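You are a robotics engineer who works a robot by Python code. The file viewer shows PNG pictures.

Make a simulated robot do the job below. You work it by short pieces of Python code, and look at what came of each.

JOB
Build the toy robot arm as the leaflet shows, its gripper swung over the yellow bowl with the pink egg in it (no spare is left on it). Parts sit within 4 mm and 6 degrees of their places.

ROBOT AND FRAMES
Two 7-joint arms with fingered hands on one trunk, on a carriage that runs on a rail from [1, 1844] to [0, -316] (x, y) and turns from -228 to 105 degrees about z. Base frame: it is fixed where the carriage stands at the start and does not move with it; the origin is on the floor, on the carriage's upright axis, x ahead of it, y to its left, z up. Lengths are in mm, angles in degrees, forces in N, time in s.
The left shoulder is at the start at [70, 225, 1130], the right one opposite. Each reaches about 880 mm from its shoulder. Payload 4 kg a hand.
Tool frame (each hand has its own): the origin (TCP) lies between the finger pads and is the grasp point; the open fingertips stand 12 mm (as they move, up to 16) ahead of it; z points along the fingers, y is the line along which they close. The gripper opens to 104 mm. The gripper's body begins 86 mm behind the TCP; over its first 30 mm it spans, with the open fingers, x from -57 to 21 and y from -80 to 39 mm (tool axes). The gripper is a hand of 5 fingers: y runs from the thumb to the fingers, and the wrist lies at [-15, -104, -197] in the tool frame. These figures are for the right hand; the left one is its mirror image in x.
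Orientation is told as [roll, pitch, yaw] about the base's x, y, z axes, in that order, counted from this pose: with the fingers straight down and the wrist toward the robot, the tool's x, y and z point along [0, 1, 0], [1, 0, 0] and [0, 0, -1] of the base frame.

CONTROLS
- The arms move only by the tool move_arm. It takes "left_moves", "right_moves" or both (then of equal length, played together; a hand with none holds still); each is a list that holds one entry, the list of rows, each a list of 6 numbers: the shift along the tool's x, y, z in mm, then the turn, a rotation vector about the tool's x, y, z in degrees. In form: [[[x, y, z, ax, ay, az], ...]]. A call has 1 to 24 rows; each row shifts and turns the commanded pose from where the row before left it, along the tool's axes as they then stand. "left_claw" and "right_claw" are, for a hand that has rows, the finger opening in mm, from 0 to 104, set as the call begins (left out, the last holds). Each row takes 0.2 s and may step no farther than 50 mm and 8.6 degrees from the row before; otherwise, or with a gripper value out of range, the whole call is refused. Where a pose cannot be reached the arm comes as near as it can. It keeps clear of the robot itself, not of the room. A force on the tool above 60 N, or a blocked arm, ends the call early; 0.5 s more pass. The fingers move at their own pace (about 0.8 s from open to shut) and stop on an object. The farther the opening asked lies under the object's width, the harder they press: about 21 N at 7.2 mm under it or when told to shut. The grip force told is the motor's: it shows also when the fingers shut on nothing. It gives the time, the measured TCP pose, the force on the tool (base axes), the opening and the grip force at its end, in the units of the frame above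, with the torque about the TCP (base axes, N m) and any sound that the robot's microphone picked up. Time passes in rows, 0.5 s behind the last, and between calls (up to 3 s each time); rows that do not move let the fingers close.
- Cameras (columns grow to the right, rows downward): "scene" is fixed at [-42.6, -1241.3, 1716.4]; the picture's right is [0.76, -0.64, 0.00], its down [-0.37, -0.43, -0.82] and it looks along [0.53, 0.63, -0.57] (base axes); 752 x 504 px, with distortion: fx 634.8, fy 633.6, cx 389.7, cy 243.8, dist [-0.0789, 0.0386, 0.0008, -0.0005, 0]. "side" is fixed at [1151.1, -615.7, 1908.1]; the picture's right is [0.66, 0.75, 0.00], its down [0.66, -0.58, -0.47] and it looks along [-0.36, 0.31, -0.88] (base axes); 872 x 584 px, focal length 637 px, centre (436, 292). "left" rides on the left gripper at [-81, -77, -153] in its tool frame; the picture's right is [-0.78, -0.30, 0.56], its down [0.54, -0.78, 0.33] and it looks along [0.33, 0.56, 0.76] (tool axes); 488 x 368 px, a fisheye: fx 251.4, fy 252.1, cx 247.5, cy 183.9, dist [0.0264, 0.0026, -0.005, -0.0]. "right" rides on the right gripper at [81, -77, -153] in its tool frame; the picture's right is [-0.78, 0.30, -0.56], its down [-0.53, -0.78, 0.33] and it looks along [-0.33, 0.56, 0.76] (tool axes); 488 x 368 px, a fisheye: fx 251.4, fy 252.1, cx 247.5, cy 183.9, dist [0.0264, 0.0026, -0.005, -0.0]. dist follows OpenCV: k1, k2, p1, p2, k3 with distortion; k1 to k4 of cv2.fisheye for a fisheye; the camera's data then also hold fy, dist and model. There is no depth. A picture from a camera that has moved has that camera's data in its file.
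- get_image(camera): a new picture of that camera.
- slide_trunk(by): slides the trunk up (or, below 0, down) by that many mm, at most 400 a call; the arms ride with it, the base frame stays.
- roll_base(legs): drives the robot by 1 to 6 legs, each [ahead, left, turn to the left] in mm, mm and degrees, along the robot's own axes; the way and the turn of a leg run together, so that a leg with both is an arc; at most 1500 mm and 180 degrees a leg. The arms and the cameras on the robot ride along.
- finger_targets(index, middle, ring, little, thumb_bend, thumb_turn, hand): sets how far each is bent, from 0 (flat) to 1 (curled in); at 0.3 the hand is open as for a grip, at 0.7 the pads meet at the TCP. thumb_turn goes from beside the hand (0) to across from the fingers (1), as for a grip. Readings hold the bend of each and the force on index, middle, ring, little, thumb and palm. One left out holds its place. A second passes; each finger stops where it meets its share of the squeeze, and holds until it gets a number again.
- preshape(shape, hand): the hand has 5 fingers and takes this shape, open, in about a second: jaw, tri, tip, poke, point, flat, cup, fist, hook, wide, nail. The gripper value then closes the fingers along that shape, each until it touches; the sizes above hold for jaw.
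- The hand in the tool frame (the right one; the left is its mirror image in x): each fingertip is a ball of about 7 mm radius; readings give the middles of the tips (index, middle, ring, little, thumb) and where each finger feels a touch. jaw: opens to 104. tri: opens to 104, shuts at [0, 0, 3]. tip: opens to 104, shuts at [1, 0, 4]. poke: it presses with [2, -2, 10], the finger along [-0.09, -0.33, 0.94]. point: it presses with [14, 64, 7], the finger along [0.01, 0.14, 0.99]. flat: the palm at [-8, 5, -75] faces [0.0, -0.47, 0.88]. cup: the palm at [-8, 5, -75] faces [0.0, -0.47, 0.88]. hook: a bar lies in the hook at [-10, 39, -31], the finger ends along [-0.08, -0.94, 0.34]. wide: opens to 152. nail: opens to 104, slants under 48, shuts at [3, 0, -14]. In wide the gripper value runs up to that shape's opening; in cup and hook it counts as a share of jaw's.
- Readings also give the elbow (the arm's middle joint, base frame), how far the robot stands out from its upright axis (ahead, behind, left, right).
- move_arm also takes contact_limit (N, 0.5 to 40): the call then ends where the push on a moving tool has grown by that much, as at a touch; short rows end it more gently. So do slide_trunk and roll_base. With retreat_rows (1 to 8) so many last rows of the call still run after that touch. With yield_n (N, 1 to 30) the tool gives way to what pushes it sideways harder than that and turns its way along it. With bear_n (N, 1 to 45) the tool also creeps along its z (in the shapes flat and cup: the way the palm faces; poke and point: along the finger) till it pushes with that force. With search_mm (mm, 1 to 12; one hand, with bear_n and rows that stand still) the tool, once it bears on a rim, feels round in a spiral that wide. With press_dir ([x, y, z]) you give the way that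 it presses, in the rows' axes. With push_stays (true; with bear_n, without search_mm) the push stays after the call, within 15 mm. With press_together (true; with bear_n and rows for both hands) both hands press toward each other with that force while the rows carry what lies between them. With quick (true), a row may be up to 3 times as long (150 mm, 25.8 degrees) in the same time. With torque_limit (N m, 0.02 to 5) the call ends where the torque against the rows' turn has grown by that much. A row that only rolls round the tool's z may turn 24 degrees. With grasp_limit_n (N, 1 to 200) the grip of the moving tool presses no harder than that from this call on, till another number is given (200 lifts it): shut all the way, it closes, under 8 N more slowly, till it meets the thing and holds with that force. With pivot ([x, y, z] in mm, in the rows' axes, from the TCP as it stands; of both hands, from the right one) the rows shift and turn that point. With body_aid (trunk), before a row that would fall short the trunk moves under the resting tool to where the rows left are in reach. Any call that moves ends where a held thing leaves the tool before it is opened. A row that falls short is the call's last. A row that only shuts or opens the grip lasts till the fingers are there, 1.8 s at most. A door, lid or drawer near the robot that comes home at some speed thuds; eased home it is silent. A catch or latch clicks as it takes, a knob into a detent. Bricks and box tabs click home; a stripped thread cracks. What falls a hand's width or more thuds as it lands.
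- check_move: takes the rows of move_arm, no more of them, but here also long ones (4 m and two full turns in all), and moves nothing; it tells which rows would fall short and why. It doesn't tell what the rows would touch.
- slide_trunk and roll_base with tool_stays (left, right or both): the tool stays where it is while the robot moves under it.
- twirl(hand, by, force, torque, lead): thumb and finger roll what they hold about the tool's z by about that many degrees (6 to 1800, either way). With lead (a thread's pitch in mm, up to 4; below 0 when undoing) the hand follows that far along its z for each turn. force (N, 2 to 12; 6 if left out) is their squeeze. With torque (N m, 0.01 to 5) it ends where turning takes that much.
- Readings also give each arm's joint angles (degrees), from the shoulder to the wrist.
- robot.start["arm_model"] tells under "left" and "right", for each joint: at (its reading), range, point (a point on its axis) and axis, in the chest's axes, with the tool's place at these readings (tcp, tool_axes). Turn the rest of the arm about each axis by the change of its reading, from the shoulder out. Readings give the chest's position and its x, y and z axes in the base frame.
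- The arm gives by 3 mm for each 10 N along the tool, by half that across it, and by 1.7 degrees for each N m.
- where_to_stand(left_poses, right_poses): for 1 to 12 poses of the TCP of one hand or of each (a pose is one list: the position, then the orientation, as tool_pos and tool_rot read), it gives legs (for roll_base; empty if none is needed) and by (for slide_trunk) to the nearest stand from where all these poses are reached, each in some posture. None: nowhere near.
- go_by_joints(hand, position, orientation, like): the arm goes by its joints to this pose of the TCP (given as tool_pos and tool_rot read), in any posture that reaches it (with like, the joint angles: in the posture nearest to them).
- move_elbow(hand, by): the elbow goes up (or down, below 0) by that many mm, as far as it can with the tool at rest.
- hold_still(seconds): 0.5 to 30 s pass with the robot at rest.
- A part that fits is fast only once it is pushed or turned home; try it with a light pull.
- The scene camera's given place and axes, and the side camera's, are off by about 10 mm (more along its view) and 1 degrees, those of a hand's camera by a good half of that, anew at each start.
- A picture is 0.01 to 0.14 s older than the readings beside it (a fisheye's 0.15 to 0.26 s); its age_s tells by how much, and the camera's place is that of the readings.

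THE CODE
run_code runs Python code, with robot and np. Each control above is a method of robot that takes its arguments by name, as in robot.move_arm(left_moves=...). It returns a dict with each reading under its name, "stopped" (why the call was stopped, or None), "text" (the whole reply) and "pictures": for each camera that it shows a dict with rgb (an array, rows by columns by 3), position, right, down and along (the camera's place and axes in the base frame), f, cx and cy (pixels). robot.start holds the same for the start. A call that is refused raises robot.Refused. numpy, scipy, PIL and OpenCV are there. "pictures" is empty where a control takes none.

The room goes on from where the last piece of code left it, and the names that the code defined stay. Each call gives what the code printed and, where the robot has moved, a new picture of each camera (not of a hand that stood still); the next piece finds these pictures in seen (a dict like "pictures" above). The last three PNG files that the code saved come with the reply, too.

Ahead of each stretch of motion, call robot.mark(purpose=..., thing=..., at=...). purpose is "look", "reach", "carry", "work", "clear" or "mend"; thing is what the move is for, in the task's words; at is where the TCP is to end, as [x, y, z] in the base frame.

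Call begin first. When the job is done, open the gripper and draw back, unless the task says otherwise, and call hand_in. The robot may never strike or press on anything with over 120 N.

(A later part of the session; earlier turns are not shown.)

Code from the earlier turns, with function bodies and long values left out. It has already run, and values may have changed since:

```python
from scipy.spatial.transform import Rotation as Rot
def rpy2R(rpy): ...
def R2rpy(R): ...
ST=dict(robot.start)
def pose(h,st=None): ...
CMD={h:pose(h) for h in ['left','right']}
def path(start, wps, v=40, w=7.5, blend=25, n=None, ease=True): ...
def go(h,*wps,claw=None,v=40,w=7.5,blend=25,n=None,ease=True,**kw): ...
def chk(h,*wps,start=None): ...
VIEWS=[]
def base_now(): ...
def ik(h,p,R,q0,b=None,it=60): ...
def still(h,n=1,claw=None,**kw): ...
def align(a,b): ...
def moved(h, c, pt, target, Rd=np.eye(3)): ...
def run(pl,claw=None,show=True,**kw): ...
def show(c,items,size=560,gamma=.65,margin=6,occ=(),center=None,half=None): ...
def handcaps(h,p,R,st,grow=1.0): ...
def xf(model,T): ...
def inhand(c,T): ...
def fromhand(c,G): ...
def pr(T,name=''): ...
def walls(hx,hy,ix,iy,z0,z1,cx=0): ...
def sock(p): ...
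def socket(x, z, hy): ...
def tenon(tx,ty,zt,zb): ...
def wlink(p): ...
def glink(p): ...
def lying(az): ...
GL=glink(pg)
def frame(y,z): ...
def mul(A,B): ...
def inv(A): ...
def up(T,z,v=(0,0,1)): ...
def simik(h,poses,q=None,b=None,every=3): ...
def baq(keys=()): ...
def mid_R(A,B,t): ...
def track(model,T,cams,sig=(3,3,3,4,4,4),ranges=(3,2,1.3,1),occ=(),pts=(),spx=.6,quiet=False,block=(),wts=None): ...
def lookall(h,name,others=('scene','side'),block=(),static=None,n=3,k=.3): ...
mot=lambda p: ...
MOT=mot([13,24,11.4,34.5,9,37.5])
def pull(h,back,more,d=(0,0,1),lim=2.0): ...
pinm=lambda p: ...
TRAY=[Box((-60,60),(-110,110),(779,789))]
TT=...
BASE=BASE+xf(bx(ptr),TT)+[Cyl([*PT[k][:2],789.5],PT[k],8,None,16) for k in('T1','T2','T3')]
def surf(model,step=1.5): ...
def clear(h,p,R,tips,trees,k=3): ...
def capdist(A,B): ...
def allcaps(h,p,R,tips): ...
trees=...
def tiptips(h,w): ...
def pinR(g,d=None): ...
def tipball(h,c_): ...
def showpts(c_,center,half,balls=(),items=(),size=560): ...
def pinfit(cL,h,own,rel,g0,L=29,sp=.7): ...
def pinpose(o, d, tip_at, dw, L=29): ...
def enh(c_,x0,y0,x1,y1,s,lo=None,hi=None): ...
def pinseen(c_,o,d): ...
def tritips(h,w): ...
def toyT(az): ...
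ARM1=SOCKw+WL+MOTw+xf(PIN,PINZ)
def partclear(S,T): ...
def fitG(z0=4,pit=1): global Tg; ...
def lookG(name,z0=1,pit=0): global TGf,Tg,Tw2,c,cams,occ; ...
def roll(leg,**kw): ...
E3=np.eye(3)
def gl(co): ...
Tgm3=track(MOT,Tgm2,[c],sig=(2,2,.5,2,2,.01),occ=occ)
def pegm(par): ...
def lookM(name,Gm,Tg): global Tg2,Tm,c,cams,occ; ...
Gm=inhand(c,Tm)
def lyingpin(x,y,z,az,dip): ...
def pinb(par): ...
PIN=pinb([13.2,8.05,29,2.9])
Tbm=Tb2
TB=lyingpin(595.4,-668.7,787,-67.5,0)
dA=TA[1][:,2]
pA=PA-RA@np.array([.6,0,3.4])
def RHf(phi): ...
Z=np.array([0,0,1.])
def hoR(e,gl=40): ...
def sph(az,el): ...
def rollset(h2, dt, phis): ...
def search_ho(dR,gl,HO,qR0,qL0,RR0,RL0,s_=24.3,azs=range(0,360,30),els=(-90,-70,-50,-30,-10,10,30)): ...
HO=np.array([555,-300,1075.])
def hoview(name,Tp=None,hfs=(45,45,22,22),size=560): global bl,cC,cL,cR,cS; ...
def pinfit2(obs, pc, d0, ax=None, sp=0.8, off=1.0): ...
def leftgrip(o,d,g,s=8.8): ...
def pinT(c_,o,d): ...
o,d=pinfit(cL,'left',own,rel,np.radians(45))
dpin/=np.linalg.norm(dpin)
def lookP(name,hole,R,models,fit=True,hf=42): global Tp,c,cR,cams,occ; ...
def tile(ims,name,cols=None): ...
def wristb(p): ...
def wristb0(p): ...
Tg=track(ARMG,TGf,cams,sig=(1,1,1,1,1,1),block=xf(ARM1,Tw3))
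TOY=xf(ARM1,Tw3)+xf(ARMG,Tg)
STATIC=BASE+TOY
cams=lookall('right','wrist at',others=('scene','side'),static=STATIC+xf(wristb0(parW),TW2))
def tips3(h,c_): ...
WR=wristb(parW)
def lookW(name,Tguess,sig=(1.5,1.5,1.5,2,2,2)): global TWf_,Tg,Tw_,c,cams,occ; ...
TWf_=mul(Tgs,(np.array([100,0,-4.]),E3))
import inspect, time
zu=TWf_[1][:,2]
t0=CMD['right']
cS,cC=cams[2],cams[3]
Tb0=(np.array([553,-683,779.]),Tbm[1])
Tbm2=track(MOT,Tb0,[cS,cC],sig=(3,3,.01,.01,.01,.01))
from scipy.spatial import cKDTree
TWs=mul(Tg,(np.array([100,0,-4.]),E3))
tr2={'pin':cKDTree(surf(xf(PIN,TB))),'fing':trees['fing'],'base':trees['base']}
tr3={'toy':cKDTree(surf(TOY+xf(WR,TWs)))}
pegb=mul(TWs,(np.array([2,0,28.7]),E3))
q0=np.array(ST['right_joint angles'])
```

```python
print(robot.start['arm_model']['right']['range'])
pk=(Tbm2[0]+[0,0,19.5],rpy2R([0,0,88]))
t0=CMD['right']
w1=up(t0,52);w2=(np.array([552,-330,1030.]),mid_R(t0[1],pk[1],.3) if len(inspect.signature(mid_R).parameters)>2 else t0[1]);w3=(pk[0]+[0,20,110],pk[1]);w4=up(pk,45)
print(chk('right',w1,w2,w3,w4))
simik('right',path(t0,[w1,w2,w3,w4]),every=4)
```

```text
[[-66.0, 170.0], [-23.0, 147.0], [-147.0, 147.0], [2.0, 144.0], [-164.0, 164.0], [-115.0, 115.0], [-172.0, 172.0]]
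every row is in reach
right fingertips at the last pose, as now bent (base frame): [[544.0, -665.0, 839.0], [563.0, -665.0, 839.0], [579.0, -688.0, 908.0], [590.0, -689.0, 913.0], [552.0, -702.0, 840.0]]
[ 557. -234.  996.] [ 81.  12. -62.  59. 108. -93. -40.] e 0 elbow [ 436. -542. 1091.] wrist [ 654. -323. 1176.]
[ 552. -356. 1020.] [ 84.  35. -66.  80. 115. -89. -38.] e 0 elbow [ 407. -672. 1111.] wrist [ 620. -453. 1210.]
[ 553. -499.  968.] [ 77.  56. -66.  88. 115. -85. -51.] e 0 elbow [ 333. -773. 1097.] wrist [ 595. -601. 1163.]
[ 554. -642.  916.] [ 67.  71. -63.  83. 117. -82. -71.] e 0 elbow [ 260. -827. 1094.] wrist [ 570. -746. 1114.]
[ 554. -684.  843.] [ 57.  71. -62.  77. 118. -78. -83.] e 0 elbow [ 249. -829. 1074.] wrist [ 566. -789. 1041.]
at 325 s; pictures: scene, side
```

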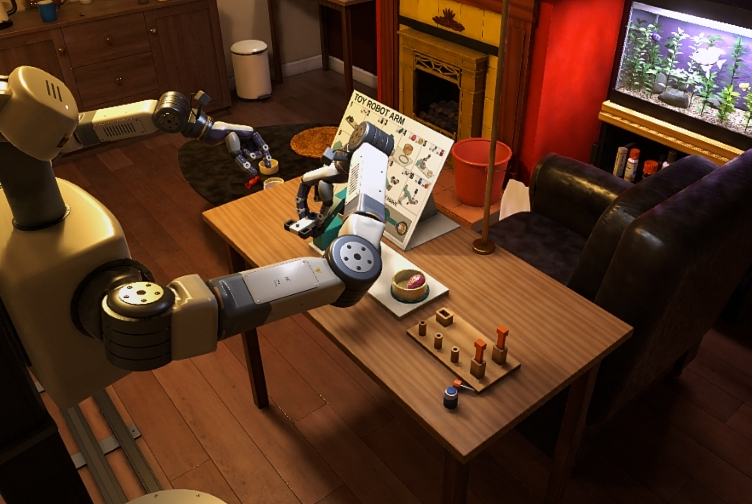

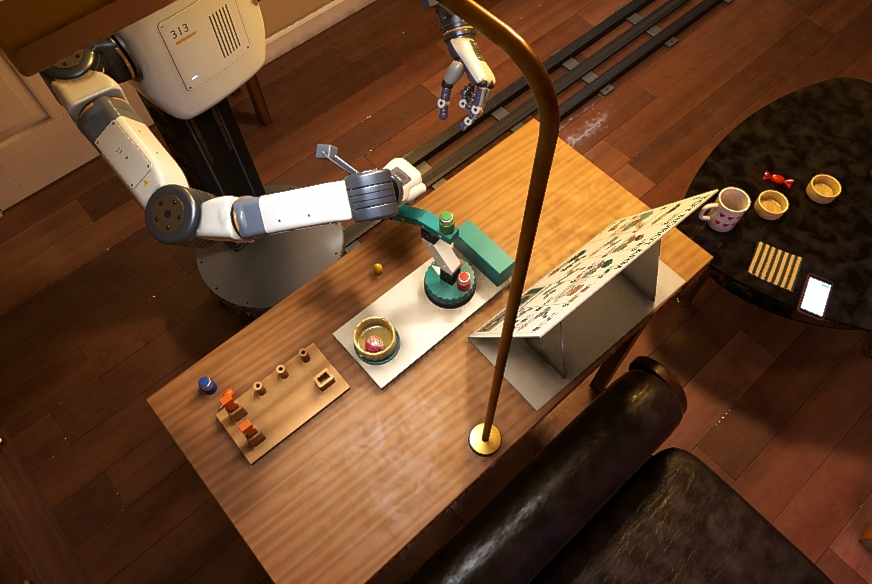

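```python
robot.mark(purpose='clear',thing='wrist part',at=list(map(float,w1[0])))
tr_=(t0[0]+[-1,0,1.5],t0[1])
run({'right':[tr_,tr_,up(tr_,1)]},{'right':46},show=False)
robot.mark(purpose='reach',thing='blue motor',at=list(map(float,pk[0])))
go('right',w1,w2,w3,w4,v=45)
cams=lookall('right','over blue motor',others=('left','side','scene'));c=cams[0]
VBM=len(VIEWS)-1
occ=handcaps('right',c['tp'],c['tR'],ST,2)+handcaps('left',*pose('left'),ST,4)
ks=[cams[1],cams[2],cams[3]]
Tw_=track(WR,TWs,ks,sig=(1.5,1.5,1.5,2,2,2),occ=occ,block=xf(GL,Tg),ranges=(3,2,1.3,1,1))
Tg=track(GL,Tg,ks,sig=(.5,.5,.5,.8,.8,.6),occ=occ,block=xf(WR,Tw_));pr(Tg)
TWf_=mul(Tg,(np.array([100,0,-4.]),E3));pr(mul(inv(TWf_),Tw_))
Tbm3=track(MOT,Tbm2,[c],sig=(3,3,.3,.01,.01,.01),occ=occ);pr(Tbm3)
tile([show(k,[(WR,Tw_),(GL,Tg,(0,255,0))],size=640,center=TWf_[0]+TWf_[1]@[15,0,15],half=hf) for k,hf in zip([ks[0],ks[2]],(42,30))]+[show(c,[(MOT,Tbm3),(PIN,TB,(0,255,0))],center=Tbm3[0]+[15,0,15],half=50,size=640)],'a.png')
```

```text
t 329.2 right [552.9, -682.1, 839.9] [0.1, -0.4, 87.8] F [-0.1, 0.2, 0.2] M [0.01, 0.0, 0.0] w 45.0 gf 0.2 ff [0.0, 0.0, 0.0, 0.1, 0.1, 0.0]
reloc2 [ 0.71 -0.29  1.52 -0.04  0.04 -0.03] n 686 scores [350, 350, 349, 348, 348]
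reloc2 [ 0.67 -1.24 -0.73  0.33  0.29  0.12] n 927 scores [432, 432, 432, 431, 431]
seen-cmd [-0.68  1.33 -2.07]
track [ 0.57 -0.22  1.4   1.32 -0.97  0.8 ] +- [0.1  0.16 0.11 0.25 0.17 0.14] n/med [(330, 0.35), (329, 0.36), (287, 0.27)]
track [0.32 0.43 0.42 0.95 0.26 0.45] +- [0.1  0.14 0.09 0.27 0.11 0.11] n/med [(287, 0.29), (304, 0.29), (221, 0.22)]
 [ 659.68 -214.98  955.65] [   0.98    1.86 -168.93]
 [-0.16  0.04  0.85] [-0.13  1.28  0.31]
track [ 0.38  0.17  0.16 -0.    0.    0.  ] +- [0.16 0.15 0.29 0.01 0.01 0.01] n/med [(107, 0.41)]
 [ 554.71 -683.51  779.16] [-0.08  0.03  0.  ]
at 329 s; pictures: scene, right, side, a.png
```

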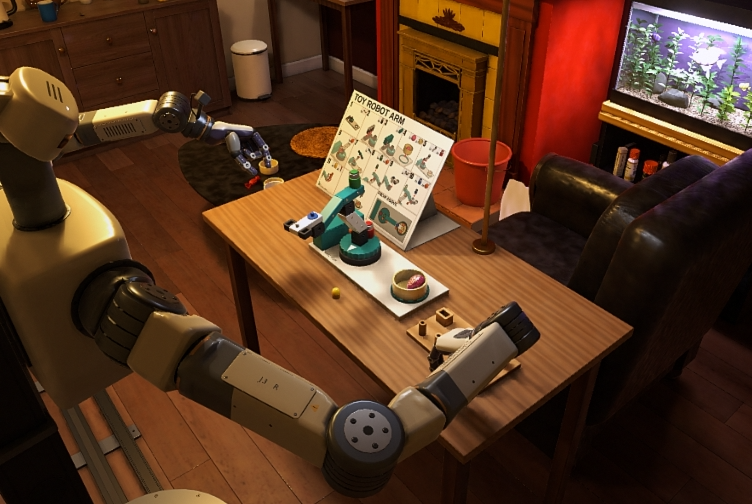

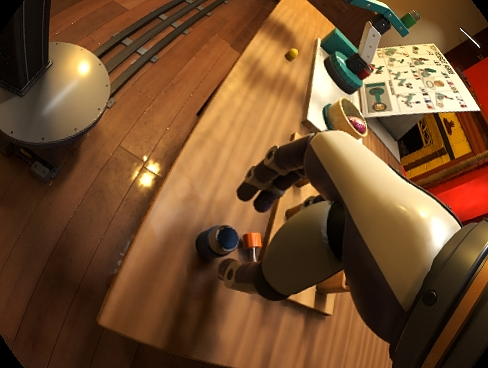

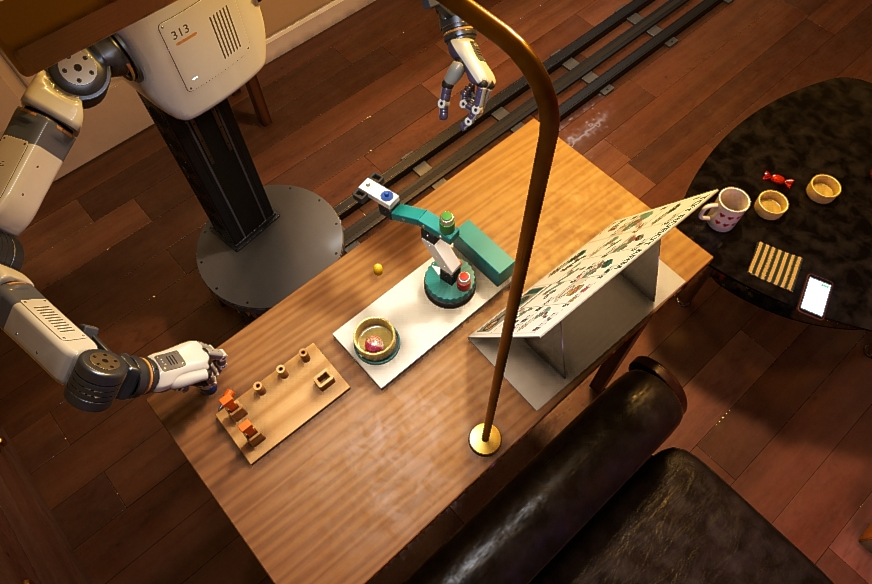

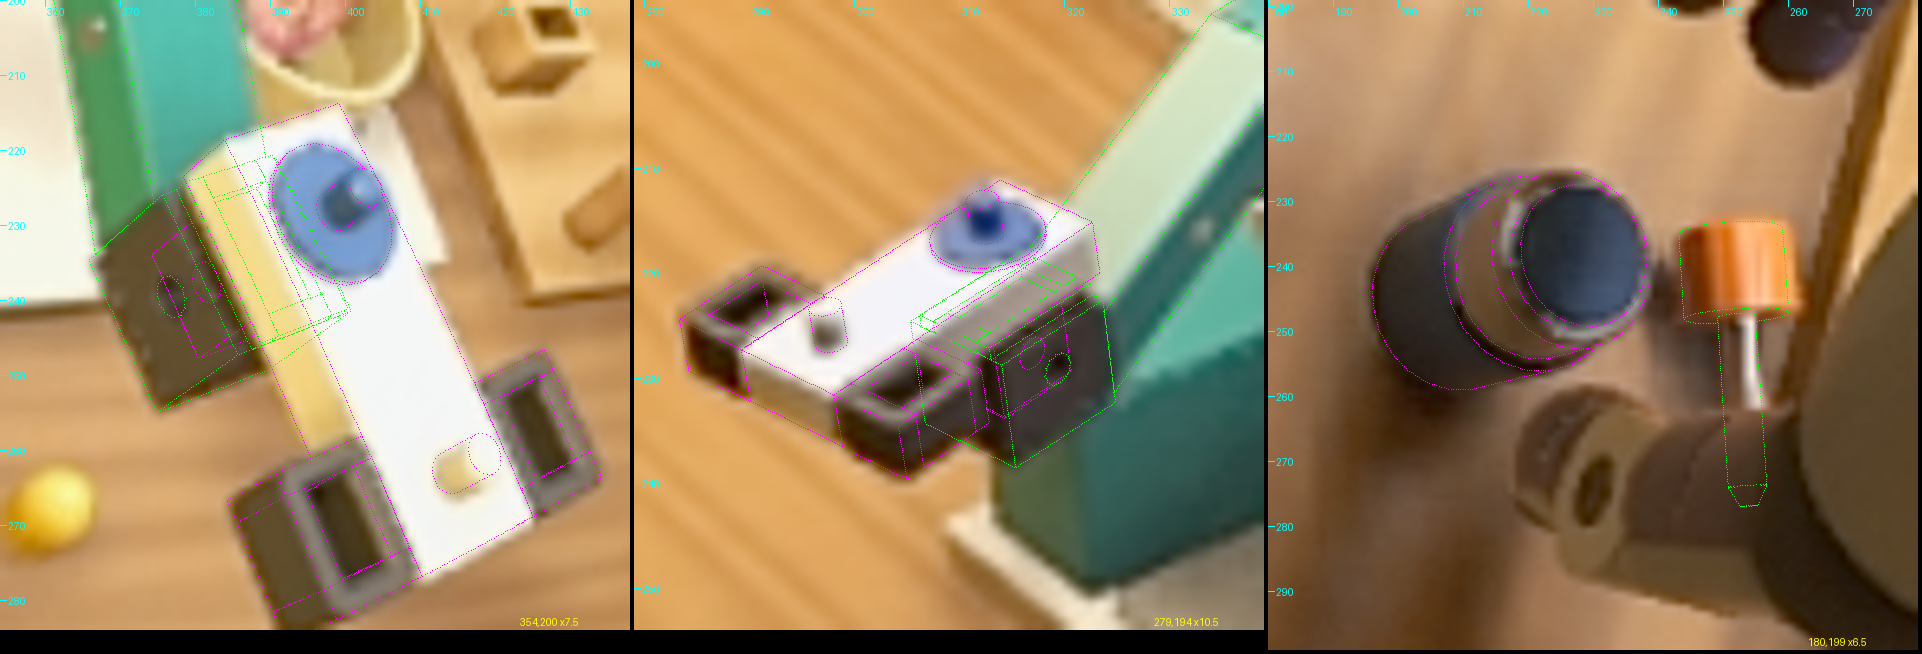

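```python
pk=moved('right',c,c['tp'],Tbm3[0]+[0,0,19.5])
print(pk[0])
go('right',pk,v=20,show=False,contact_limit=5)
still('right',2,claw=0,grasp_limit_n=16)
cams=lookall('right','blue motor gripped',others=(),block=xf(MOT,Tbm3));c=cams[0]
occ=handcaps('right',c['tp'],c['tR'],ST,2)
Tm=track(MOT,Tbm3,[c],sig=(1.5,1.5,1,3,3,.01),occ=occ,ranges=(3,2,1.3,1,1));pr(Tm)
Gb=inhand(c,Tm);print(Gb, ST['right_fingertips'])
tile([show(c,[(MOT,Tm)],center=Tm[0]+[0,0,15],half=50,size=700)],'a.png')
```

```text
[ 555.39 -684.84  800.73]
t 333.3 right [555.9, -684.5, 797.5] [0.2, -0.3, 87.8] F [-0.5, 0.1, 0.2] M [0.0, 0.03, -0.02] w 17.6 gf 15.8 ff [8.3, 5.8, 0.0, 0.0, 14.0, 0.0]
reloc2 [-0.31  0.63 -0.11 -0.04 -0.09 -0.09] n 659 scores [298, 297, 297, 297, 297]
seen-cmd [-0.08  0.82 -2.7 ]
track [-0.42 -1.17  0.45 -1.2   0.5   0.  ] +- [0.35 0.46 0.85 0.6  0.42 0.01] n/med [(81, 0.28)]
 [ 554.29 -684.68  779.61] [-1.28  0.53 -0.01]
(array([ 0.99, -0.79, 18.41]), array([[-1.  ,  0.04, -0.01],
       [ 0.04,  1.  ,  0.03],
       [ 0.01,  0.03, -1.  ]])) [[8.8, 14.4, 3.2], [-10.1, 13.3, 3.0], [-25.6, -7.2, -62.2], [-36.5, -8.1, -67.8], [-0.2, -18.6, 2.2]]
at 333 s; pictures: scene, right, side, a.png
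```

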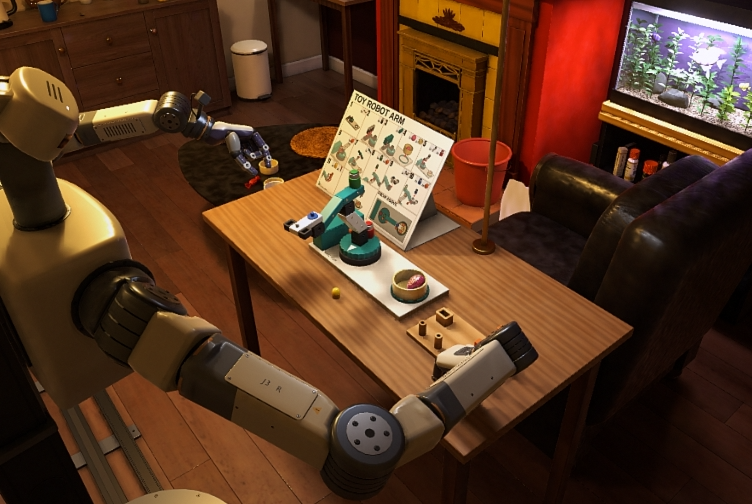

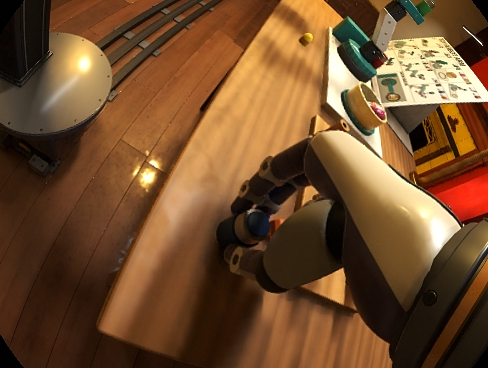

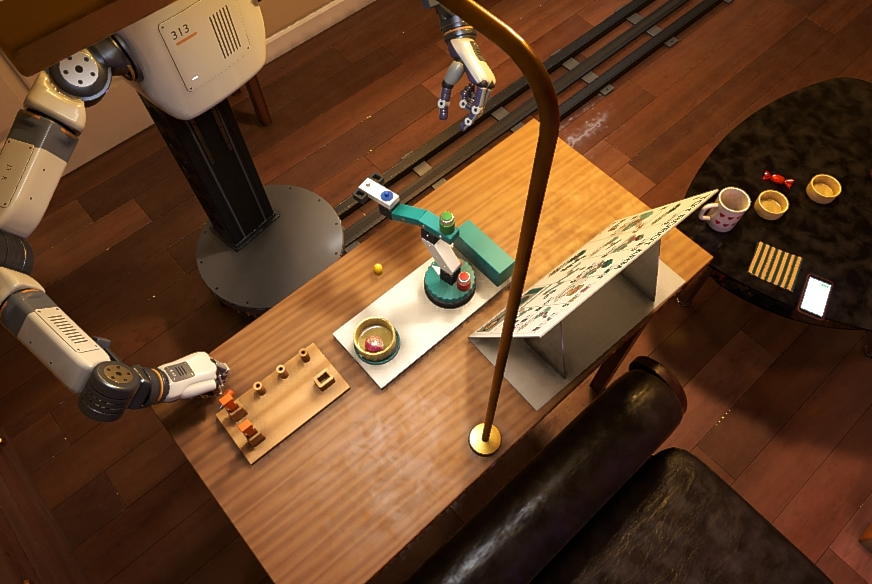

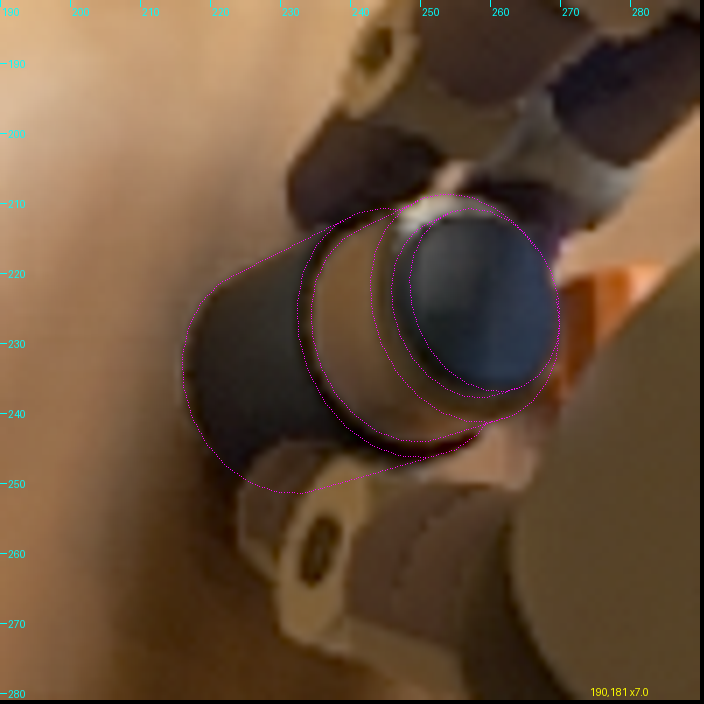

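```python
TOY0=list(TOY)
TOY=TOY0+xf(WR,Tw_);STATIC=BASE+TOY;trees['toy']=cKDTree(surf(TOY))
pegb=mul(Tw_,(np.array([2,0,28.7]),E3));zu=pegb[1][:,2];print(pegb[0],zu)
t0=CMD['right']
Rd=align(Tm[1][:,2],zu)
Rpl=Rd@t0[1]
ppl=pegb[0]-Rpl@Gb[0]
robot.mark(purpose='carry',thing='blue motor',at=list(map(float,ppl)))
w1=(t0[0]+[-3,0,70],t0[1]);w2=(np.array([ppl[0],-340,1040.]),Rpl);w3=(ppl+[0,0,42],Rpl);w4=(ppl+17*zu,Rpl)
print(chk('right',w1,w2,w3,w4)[:60])
go('right',w1,w2,w3,w4,v=42,blend=20)
def lookB(name,G,MODEL,pegl,hf=48):
    global cams,c,occ,Tm,Tw2_,pegb
    Tq=mul(CMD['right'],G)
    cams=lookall('right',name,others=('left','side','scene'),block=xf(MODEL,Tq));c=cams[0]
    occ=handcaps('right',c['tp'],c['tR'],ST,2)+handcaps('left',*pose('left'),ST,4)
    Tm=track(MODEL,fromhand(c,G),[c],sig=(1,1,1,3,3,.01),occ=occ,ranges=(3,2,1.3,1,1))
    Tw2_=track(WR,Tw_,[c],sig=(1.5,1.5,1.5,.4,.4,.6),occ=occ,block=xf(MODEL,Tm));pr(Tw2_)
    pegb=mul(Tw2_,(np.array(pegl,float),E3));print('part-peg',pegb[1].T@(Tm[0]-pegb[0]),pegb[1].T@Tm[1][:,2])
    tile([show(k,[(MODEL,Tm),(WR,Tw2_,(0,255,0))],center=pegb[0]+[0,0,15],half=h_,size=640) for k,h_ in zip([c,cams[1],cams[3]],(hf,30,24))],'a.png')
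lookB('blue motor over peg',Gb,MOT,(2,0,28.7))
```

```text
[ 558.28 -234.5   977.81] [-0.06  0.    1.  ]
every row is in reach
right fingertips at the last pose, as 
t 337.0 right [557.0, -232.0, 1014.2] [-3.5, -1.5, 87.8] F [0.5, 0.5, -1.0] M [-0.01, -0.01, -0.03] w 16.7 gf 16.6 ff [8.9, 7.0, 0.1, 0.0, 15.0, 0.1]
reloc2 [ 1.86 -1.78 -1.43 -0.03 -0.12 -0.06] n 762 scores [236, 196, 182, 162, 126]
reloc2 [ 0.57 -3.02  0.2   0.28  0.23  0.07] n 1019 scores [493, 492, 492, 491, 491]
seen-cmd [ 2.25  0.28 -0.71]
track [-0.55  0.22  0.54  0.82 -0.75 -0.  ] +- [0.35 0.42 0.66 0.56 0.41 0.01] n/med [(92, 0.29)]
track [-0.6  -0.72  2.02 -0.2   0.07 -0.54] +- [0.14 0.19 0.39 0.24 0.26 0.1 ] n/med [(403, 0.24)]
 [ 561.26 -234.93  951.29] [   1.04    3.03 -169.14]
part-peg [-2.28 -0.72 14.68] [0.02 0.02 1.  ]
at 337 s; pictures: scene, right, side, a.png
```

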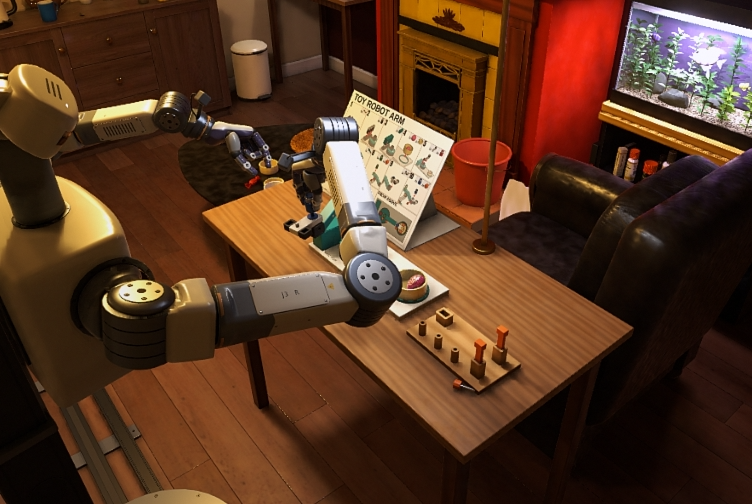

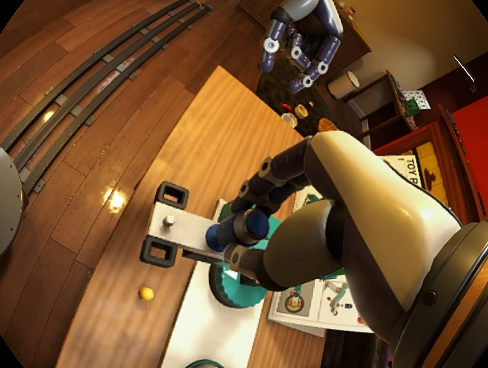

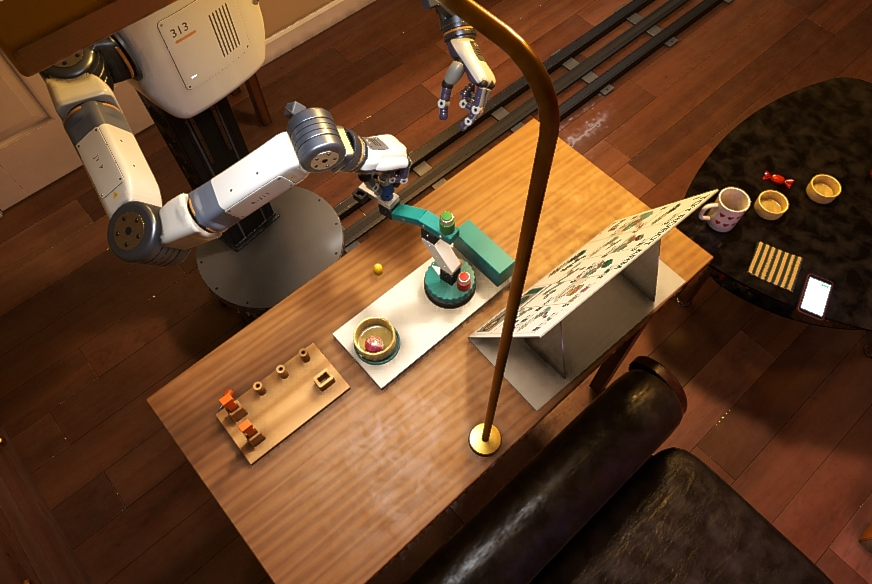

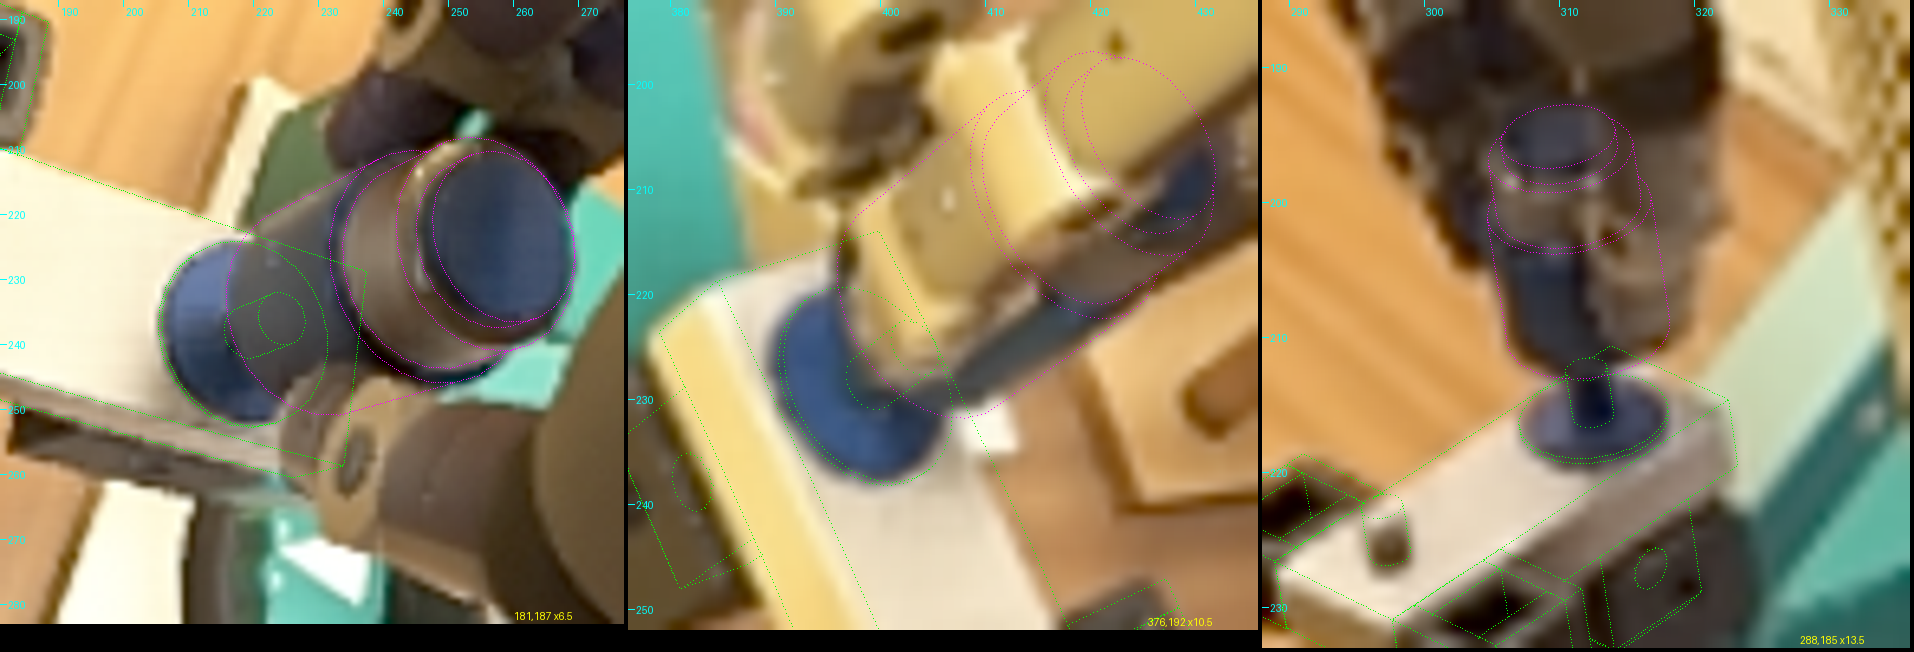

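```python
def shiftcam(c,dv):
    k=dict(c);k['position']=c['position']+dv;k['tp']=c['tp']+dv;return k
ks=[cams[1],cams[2],cams[3]]
Tw_n=track(WR,Tw_,ks,sig=(.5,.5,.5,.4,.4,.5),occ=occ,block=xf(MOT,Tm)+xf(GL,Tg));pr(Tw_n)
pb2=mul(Tw2_,(np.array([20,0,27.]),E3))[0];pb1=mul(Tw_n,(np.array([20,0,27.]),E3))[0]
c2=shiftcam(c,pb1-pb2);print(pb1-pb2)
Tm2=track(MOT,(Tm[0]+pb1-pb2,Tm[1]),[c2]+ks,sig=(1.5,1.5,1.5,1.5,1.5,.01),occ=occ,ranges=(2,1.3,1,1))
pegb=mul(Tw_n,(np.array([2,0,28.7]),E3));print('part-peg',pegb[1].T@(Tm2[0]-pegb[0]),pegb[1].T@Tm2[1][:,2])
tile([show(enh(k,0,0,5,5,1,5,190) if False else k,[(MOT,Tm2),(WR,Tw_n,(0,255,0))],center=pegb[0]+[0,0,22],half=h_,size=480,gamma=.5) for k,h_ in zip([c2]+ks,(48,30,24,24))],'a.png')
```

```text
track [-0.11 -0.   -0.25 -0.17  0.21  0.1 ] +- [0.11 0.16 0.13 0.23 0.18 0.15] n/med [(293, 0.34), (178, 0.31), (272, 0.24)]
 [ 561.75 -234.21  949.02] [   0.98    2.89 -168.5 ]
[ 0.6   0.47 -2.22]
track [-0.19 -0.35  1.04  0.31 -0.52 -0.  ] +- [0.17 0.26 0.19 0.49 0.32 0.01] n/med [(92, 0.33), (36, 0.44), (66, 0.46), (61, 0.43)]
part-peg [-2.05 -0.19 15.78] [0.03 0.02 1.  ]
at 337 s; pictures: a.png
```

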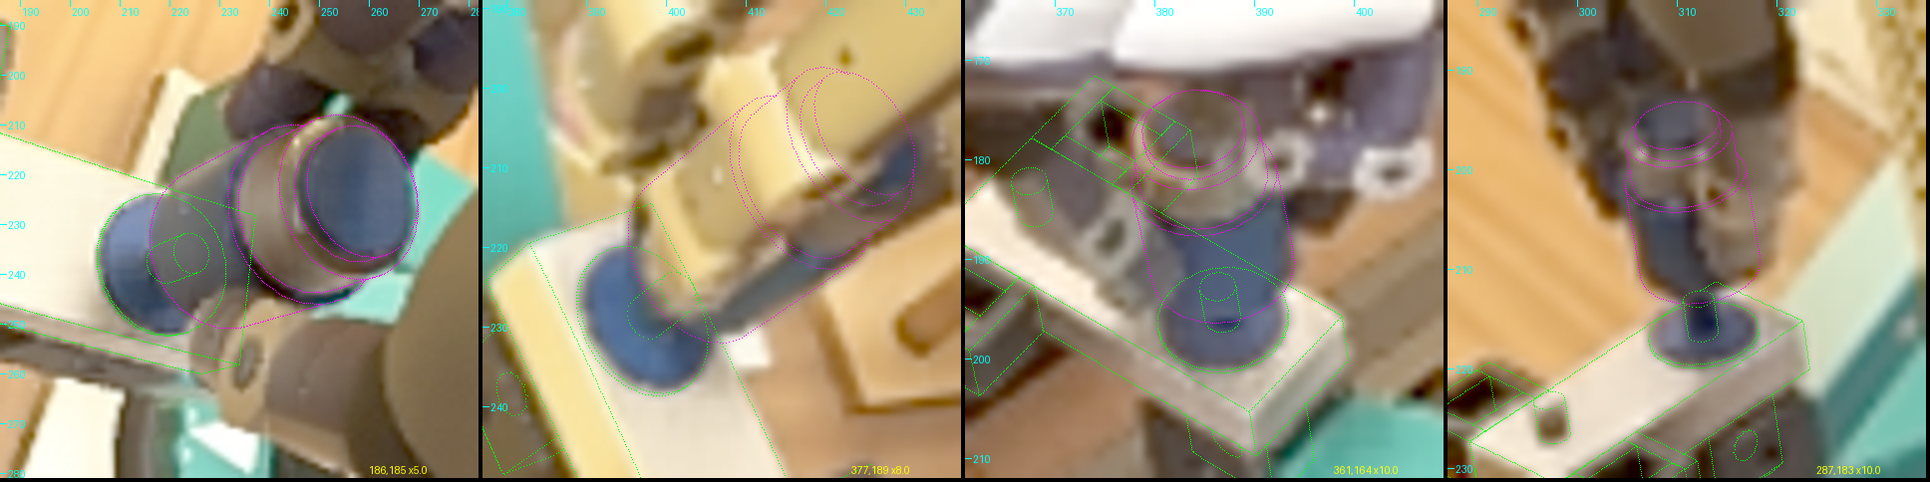

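```python
Tw_=Tw_n;zu=pegb[1][:,2]
Rd=align(Tm2[1][:,2],zu);Rd=Rot.from_rotvec(Rot.from_matrix(Rd).as_rotvec()*.7).as_matrix()
tg=moved('right',c2,Tm2[0],pegb[0]+11.5*zu-0.25*pegb[1][:,0],Rd)
print(tg[0]-CMD['right'][0])
robot.mark(purpose='work',thing='blue motor',at=list(map(float,tg[0]-11.5*zu)))
r=run({'right':[up(tg,1,zu),tg]+[up(tg,-z,zu) for z in (1.5,3,5,7,9,11,12.5,14,15.3,16.5)]},contact_limit=6)
print(r['text'][:700]);print(zu@(pose('right')[0]-tg[0]))
```

```text
[-1.2  -0.31 -4.38]
t 339.8 right [555.5, -233.6, 993.6] [-2.7, -0.6, 87.8] F [0.0, 0.4, 3.2] M [0.02, -0.01, -0.02] w 17.5 gf 16.8 ff [9.6, 7.9, 0.1, 0.0, 16.0, 0.0]
heard snap
time: 339.8
left_tool_pos: [537.8, -50.9, 1028.4]
left_tool_rot: [-42.3, 0.1, 13.8]
left_ft_force: [0.5, 0.0, 0.0]
left_moment: [0.0, 0.02, 0.02]
left_grip_width: 26.7
left_gripper_force: 0.1
left_shape: tip
left_bend: [0.58, 0.93, 0.95, 0.96, 0.59, 1.0]
left_finger forces: [0.0, 0.0, 0.0, 0.0, 0.0, 0.0]
left_fingertips: [[0.1, 21.0, 3.8], [7.2, -3.6, -47.7], [24.8, -6.5, -54.7], [36.8, -7.9, -61.7], [0.0, -21.9, 2.8]]
left_joint angles: [78.0, 68.5, -70.7, 114.0, 78.8, -46.3, 69.4]
left_elbow: [140.6, 238.5, 1115.2]
right_tool_pos: [555.5, -233.6, 993.6]
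right_tool_rot: [-2.7, -0.6, 87.8]
right_ft_force: [0.0, 0.4, 3.2]
right_moment: [0.02, -0.01, -0.02]
right_grip_width: 17.5
right_gripper
-15.200582485963766
at 340 s; pictures: scene, right, side
```

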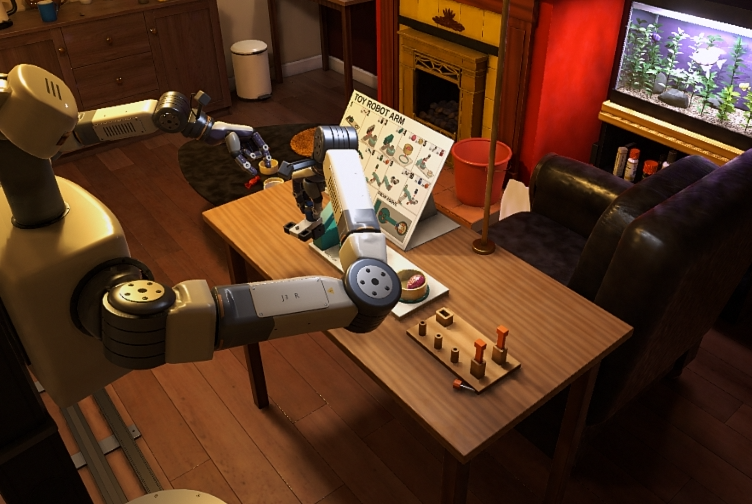

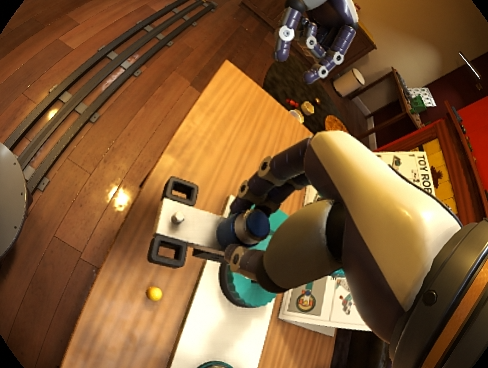

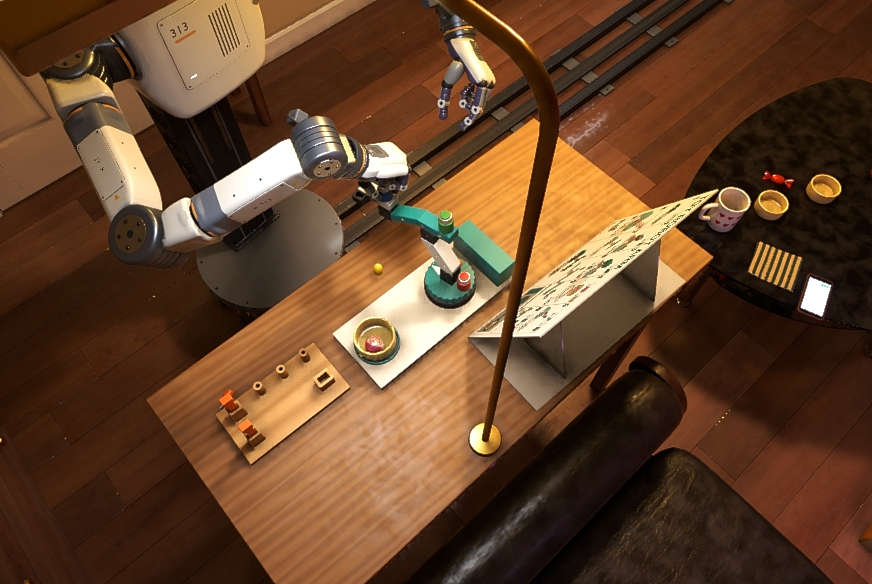

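```python
print('HO',HO); 
for n in ['RR','RL','RH','RHf','RLh','RA','Rp']:
    try: print(n,R2rpy(globals()[n]))
    except Exception as e: print(n,e)
print('dA',dA,'pA',pA,'o',o,'d',d,'dpin',dpin)
for i,V_ in enumerate(VIEWS[60:],60): print(i,V_.get('name'),np.round(V_['st']['right_tool_pos']),V_['st']['right_tool_rot'],np.round(V_['st']['left_tool_pos']),V_['st']['left_tool_rot'])
```

```text
HO [ 555. -300. 1075.]
RR [90.    0.   14.86]
RL [-50.   0.  11.]
RH [-45.   0. 137.]
RHf matmul: Input operand 0 does not have enough dimensions (has 0, gufunc core with signature (n?,k),(k,m?)->(n?,m?) requires 1)
RLh [-50.   0. -43.]
RA [-45.    0.   28.1]
Rp [  0.   0. -14.]
dA [-0.47  0.88 -0.  ] pA [ 566.42 -654.32  790.43] o [-5.75  0.62  8.4 ] d [-0.74 -0.03  0.67] dpin [ 0.2  -0.98  0.  ]
60 tray overview [ 564. -624.  997.] [83.5, 66.8, -6.9] [ 573.  116. 1025.] [-29.1, 0.1, 15.2]
61 gm above [ 639. -753.  836.] [0.3, 0.1, 7.8] [ 574.  116. 1026.] [-29.1, 0.0, 15.2]
62 gm above [ 639. -753.  836.] [0.3, 0.1, 7.8] [ 574.  116. 1026.] [-29.1, 0.0, 15.2]
63 gm above [ 639. -753.  836.] [0.3, 0.1, 7.8] [ 574.  116. 1026.] [-29.1, 0.0, 15.2]
64 gm gripped [ 641. -751.  799.] [0.3, 0.1, 7.8] [ 574.  117. 1026.] [-29.1, 0.0, 15.2]
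65 gm over [ 692. -210. 1029.] [-0.1, -1.7, 34.6] [ 574.  117. 1025.] [-29.1, 0.0, 15.2]
66 gm on [ 694. -205. 1010.] [-1.8, -1.6, 34.8] [ 573.  116. 1026.] [-29.1, 0.0, 15.2]
67 A near [ 564. -644.  796.] [-45.1, 0.0, 28.0] [ 574.  116. 1026.] [-29.1, 0.0, 15.2]
68 A at [ 569. -653.  791.] [-45.1, 0.0, 28.0] [ 574.  116. 1026.] [-29.1, 0.0, 15.2]
69 A lifted [ 565. -645.  828.] [-45.1, -0.1, 28.1] [ 574.  117. 1026.] [-29.1, 0.0, 15.2]
70 ho A0 [ 537. -320. 1079.] [-45.3, 0.4, 136.9] [ 571. -280. 1091.] [-49.8, 0.1, -42.9]
71 ho A1 [ 537. -320. 1079.] [-45.3, 0.4, 136.9] [ 565. -294. 1071.] [-55.8, 0.0, -47.8]
72 ho A2 [ 537. -320. 1079.] [-45.3, 0.4, 136.9] [ 563. -294. 1072.] [-55.8, 0.0, -47.8]
73 ho A3 [ 521. -336. 1102.] [-45.3, 0.4, 136.9] [ 563. -294. 1072.] [-55.8, 0.0, -47.8]
74 pinA pre [ 665. -243.  951.] [57.8, -0.2, 11.5] [ 646. -157.  958.] [-42.3, 0.1, 12.9]
75 pinA pre2 [ 666. -240.  949.] [57.8, -0.2, 11.5] [ 648. -160.  959.] [-42.4, 0.0, 12.9]
76 pinA in [ 666. -240.  949.] [57.8, -0.2, 11.5] [ 654. -190.  962.] [-42.4, 0.0, 12.9]
77 pinA done [ 735. -447.  968.] [6.9, 4.9, -22.5] [ 544.  -62. 1030.] [-42.4, 0.0, 12.9]
78 wrist above [ 910. -549.  846.] [-9.4, -0.1, -33.2] [ 539.  -50. 1029.] [-42.3, 0.3, 14.0]
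79 wrist at [ 909. -552.  815.] [-9.4, -0.1, -33.2] [ 539.  -50. 1029.] [-42.3, 0.3, 14.0]
80 wrist gripped [ 906. -550.  816.] [-9.4, -0.1, -33.2] [ 539.  -50. 1029.] [-42.3, 0.3, 14.0]
81 wrist over [ 555. -234. 1006.] [17.9, 2.4, 102.0] [ 539.  -50. 1029.] [-42.3, 0.1, 13.8]
82 wrist over2 [ 554. -233. 1002.] [18.3, -0.6, 102.1] [ 539.  -50. 1030.] [-42.3, 0.1, 13.8]
83 wr in 12 [ 556. -233.  989.] [18.4, -0.9, 101.9] [ 539.  -50. 1029.] [-42.3, 0.1, 13.8]
84 wr seated [ 556. -234.  975.] [18.4, -1.0, 101.9] [ 538.  -50. 1030.] [-42.3, 0.1, 13.8]
85 over blue motor [ 553. -682.  840.] [0.1, -0.4, 87.8] [ 538.  -51. 1028.] [-42.3, 0.1, 13.8]
86 blue motor gripped [ 556. -684.  798.] [0.2, -0.3, 87.8] [ 538.  -51. 1028.] [-42.3, 0.1, 13.8]
87 blue motor over peg [ 557. -232. 1014.] [-3.5, -1.5, 87.8] [ 538.  -50. 1028.] [-42.3, 0.1, 13.8]
at 340 s; pictures: none, as the robot has not moved
```

```python
pr(TT);print(len(TRAY),[ (B.V.min(0).round(1),B.V.max(0).round(1)) for B in TRAY])
trT=cKDTree(surf(xf(TRAY,TT),1.0))
gx,gy=np.meshgrid(np.arange(500,760,2.),np.arange(-860,-600,2.));tabT=cKDTree(np.c_[gx.ravel(),gy.ravel(),np.full(gx.size,779.)])
tr4={'tray':trT,'fing':trees['fing'],'table':tabT}
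oB=TB[0].copy();dB=TB[1][:,2].copy();aB=np.cross(Z,dB);print(dB,aB)
yawB=np.degrees(np.arctan2(aB[1],aB[0]))
q0=np.array(ST['right_joint angles'])
for rl in (0,20,30,40):
    R=rpy2R([rl,0,yawB])
    tp_=tiptips('right',13)
    hc=oB-6.6*dB
    ball=hc+15.05*(np.sin(np.radians(28))*aB+np.cos(np.radians(28))*Z);p=ball-R@tp_[0]
    q,e,_=ik('right',p,R,q0,None,it=80)
    print(rl,'roll',np.round(q),round(e,1),clear('right',p,R,tp_,tr4,2))
    for s_ in (9,14):
        p=oB-15.5*aB+s_*dB+[0,0,.5]-R@np.array([.5,0,3.4])
        q,e,_=ik('right',p,R,q0,None,it=80)
        print('   pinch',s_,np.round(q),round(e,1),clear('right',p,R,tp_,tr4,2))
```

```text
[ 670.63 -595.23  779.56] [-0.    0.   -1.15]
1 [(array([ -60., -110.,  779.]), array([ 60., 110., 789.]))]
[ 0.38 -0.92 -0.  ] [ 0.92  0.38 -0.  ]
0 roll [ 35.  75. -48.  98.  72. -43.   6.] 0.0 {'tray': [(526.5, 'wrist'), (592.1, 'cam')], 'fing': [(-4.3, 'palm2'), (-4.3, 'palm3')], 'table': [(13.8, 'idxD'), (14.8, 'thD')]}
   pinch 9 [ 33.  76. -49.  96.  75. -40.   2.] 0.2 {'tray': [(540.9, 'wrist'), (605.7, 'cam')], 'fing': [(0.7, 'palm2'), (1.7, 'idxP')], 'table': [(0.5, 'idxD'), (1.4, 'thD')]}
   pinch 14 [ 33.  76. -49.  95.  76. -40.   1.] 0.0 {'tray': [(540.8, 'wrist'), (605.3, 'cam')], 'fing': [(-0.2, 'idxP'), (0.8, 'idxM')], 'table': [(0.4, 'idxD'), (1.4, 'thD')]}
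20 roll [ 29.  71. -39.  84. 104. -48. -16.] 0.0 {'tray': [(544.4, 'wrist'), (570.1, 'cam')], 'fing': [(-6.9, 'midP'), (-5.4, 'palm1')], 'table': [(13.8, 'idxD'), (14.4, 'thD')]}
   pinch 9 [ 28.  71. -39.  81. 107. -48. -21.] 0.1 {'tray': [(560.3, 'wrist'), (583.5, 'cam')], 'fing': [(-2.7, 'idxP'), (-1.7, 'idxM')], 'table': [(0.7, 'idxD'), (1.2, 'thD')]}
   pinch 14 [ 28.  71. -38.  80. 107. -49. -22.] 0.1 {'tray': [(560.7, 'wrist'), (583.2, 'cam')], 'fing': [(-4.6, 'idxP'), (-3.6, 'idxM')], 'table': [(0.6, 'idxD'), (1.2, 'thD')]}
30 roll [ 28.  67. -34.  76. 113. -56. -22.] 0.1 {'tray': [(564.2, 'wrist'), (567.1, 'cam')], 'fing': [(-8.1, 'palm1'), (-7.4, 'idxP')], 'table': [(13.8, 'idxD'), (14.1, 'thD')]}
   pinch 9 [ 27.  67. -34.  72. 115. -56. -27.] 0.2 {'tray': [(580.5, 'wrist'), (580.6, 'cam')], 'fing': [(-4.6, 'idxP'), (-3.6, 'idxM')], 'table': [(0.8, 'idxD'), (1.1, 'thD')]}
   pinch 14 [ 28.  66. -34.  71. 115. -57. -27.] 0.2 {'tray': [(580.5, 'cam'), (581.2, 'wrist')], 'fing': [(-6.2, 'idxP'), (-5.2, 'idxM')], 'table': [(0.8, 'idxD'), (1.0, 'thD')]}
40 roll [ 28.  62. -30.  66. 119. -64. -26.] 0.2 {'tray': [(570.3, 'cam'), (589.7, 'wrist')], 'fing': [(-9.2, 'idxP'), (-8.2, 'idxM')], 'table': [(13.8, 'idxD'), (13.8, 'thD')]}
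   pinch 9 [ 28.  61. -29.  62. 120. -66. -30.] 0.0 {'tray': [(584.5, 'cam'), (606.3, 'wrist')], 'fing': [(-6.2, 'idxP'), (-5.2, 'idxM')], 'table': [(0.9, 'idxD'), (0.9, 'thD')]}
   pinch 14 [ 29.  61. -30.  60. 120. -67. -31.] 0.0 {'tray': [(584.6, 'cam'), (607.2, 'wrist')], 'fing': [(-3.2, 'idxP'), (-2.6, 'idxM')], 'table': [(0.9, 'idxD'), (0.9, 'thD')]}
at 340 s; pictures: none, as the robot has not moved
```

```python
print(base_now(),ST['robot x, y, heading'],ST['chest position'],ST['trunk travel left (down, up)'])
print(robot.start['arm_model']['left']['range'])
```

```text
(np.float64(-316.2), np.float64(7.31333668248279), np.float64(1139.0)) [0.9, -315.9, 7.2] [-0.5, -316.2, 1139.0] [-631.0, 309.0]
[[-66.0, 170.0], [-23.0, 147.0], [-147.0, 147.0], [2.0, 144.0], [-164.0, 164.0], [-115.0, 115.0], [-172.0, 172.0]]
at 340 s; pictures: none, as the robot has not moved
```

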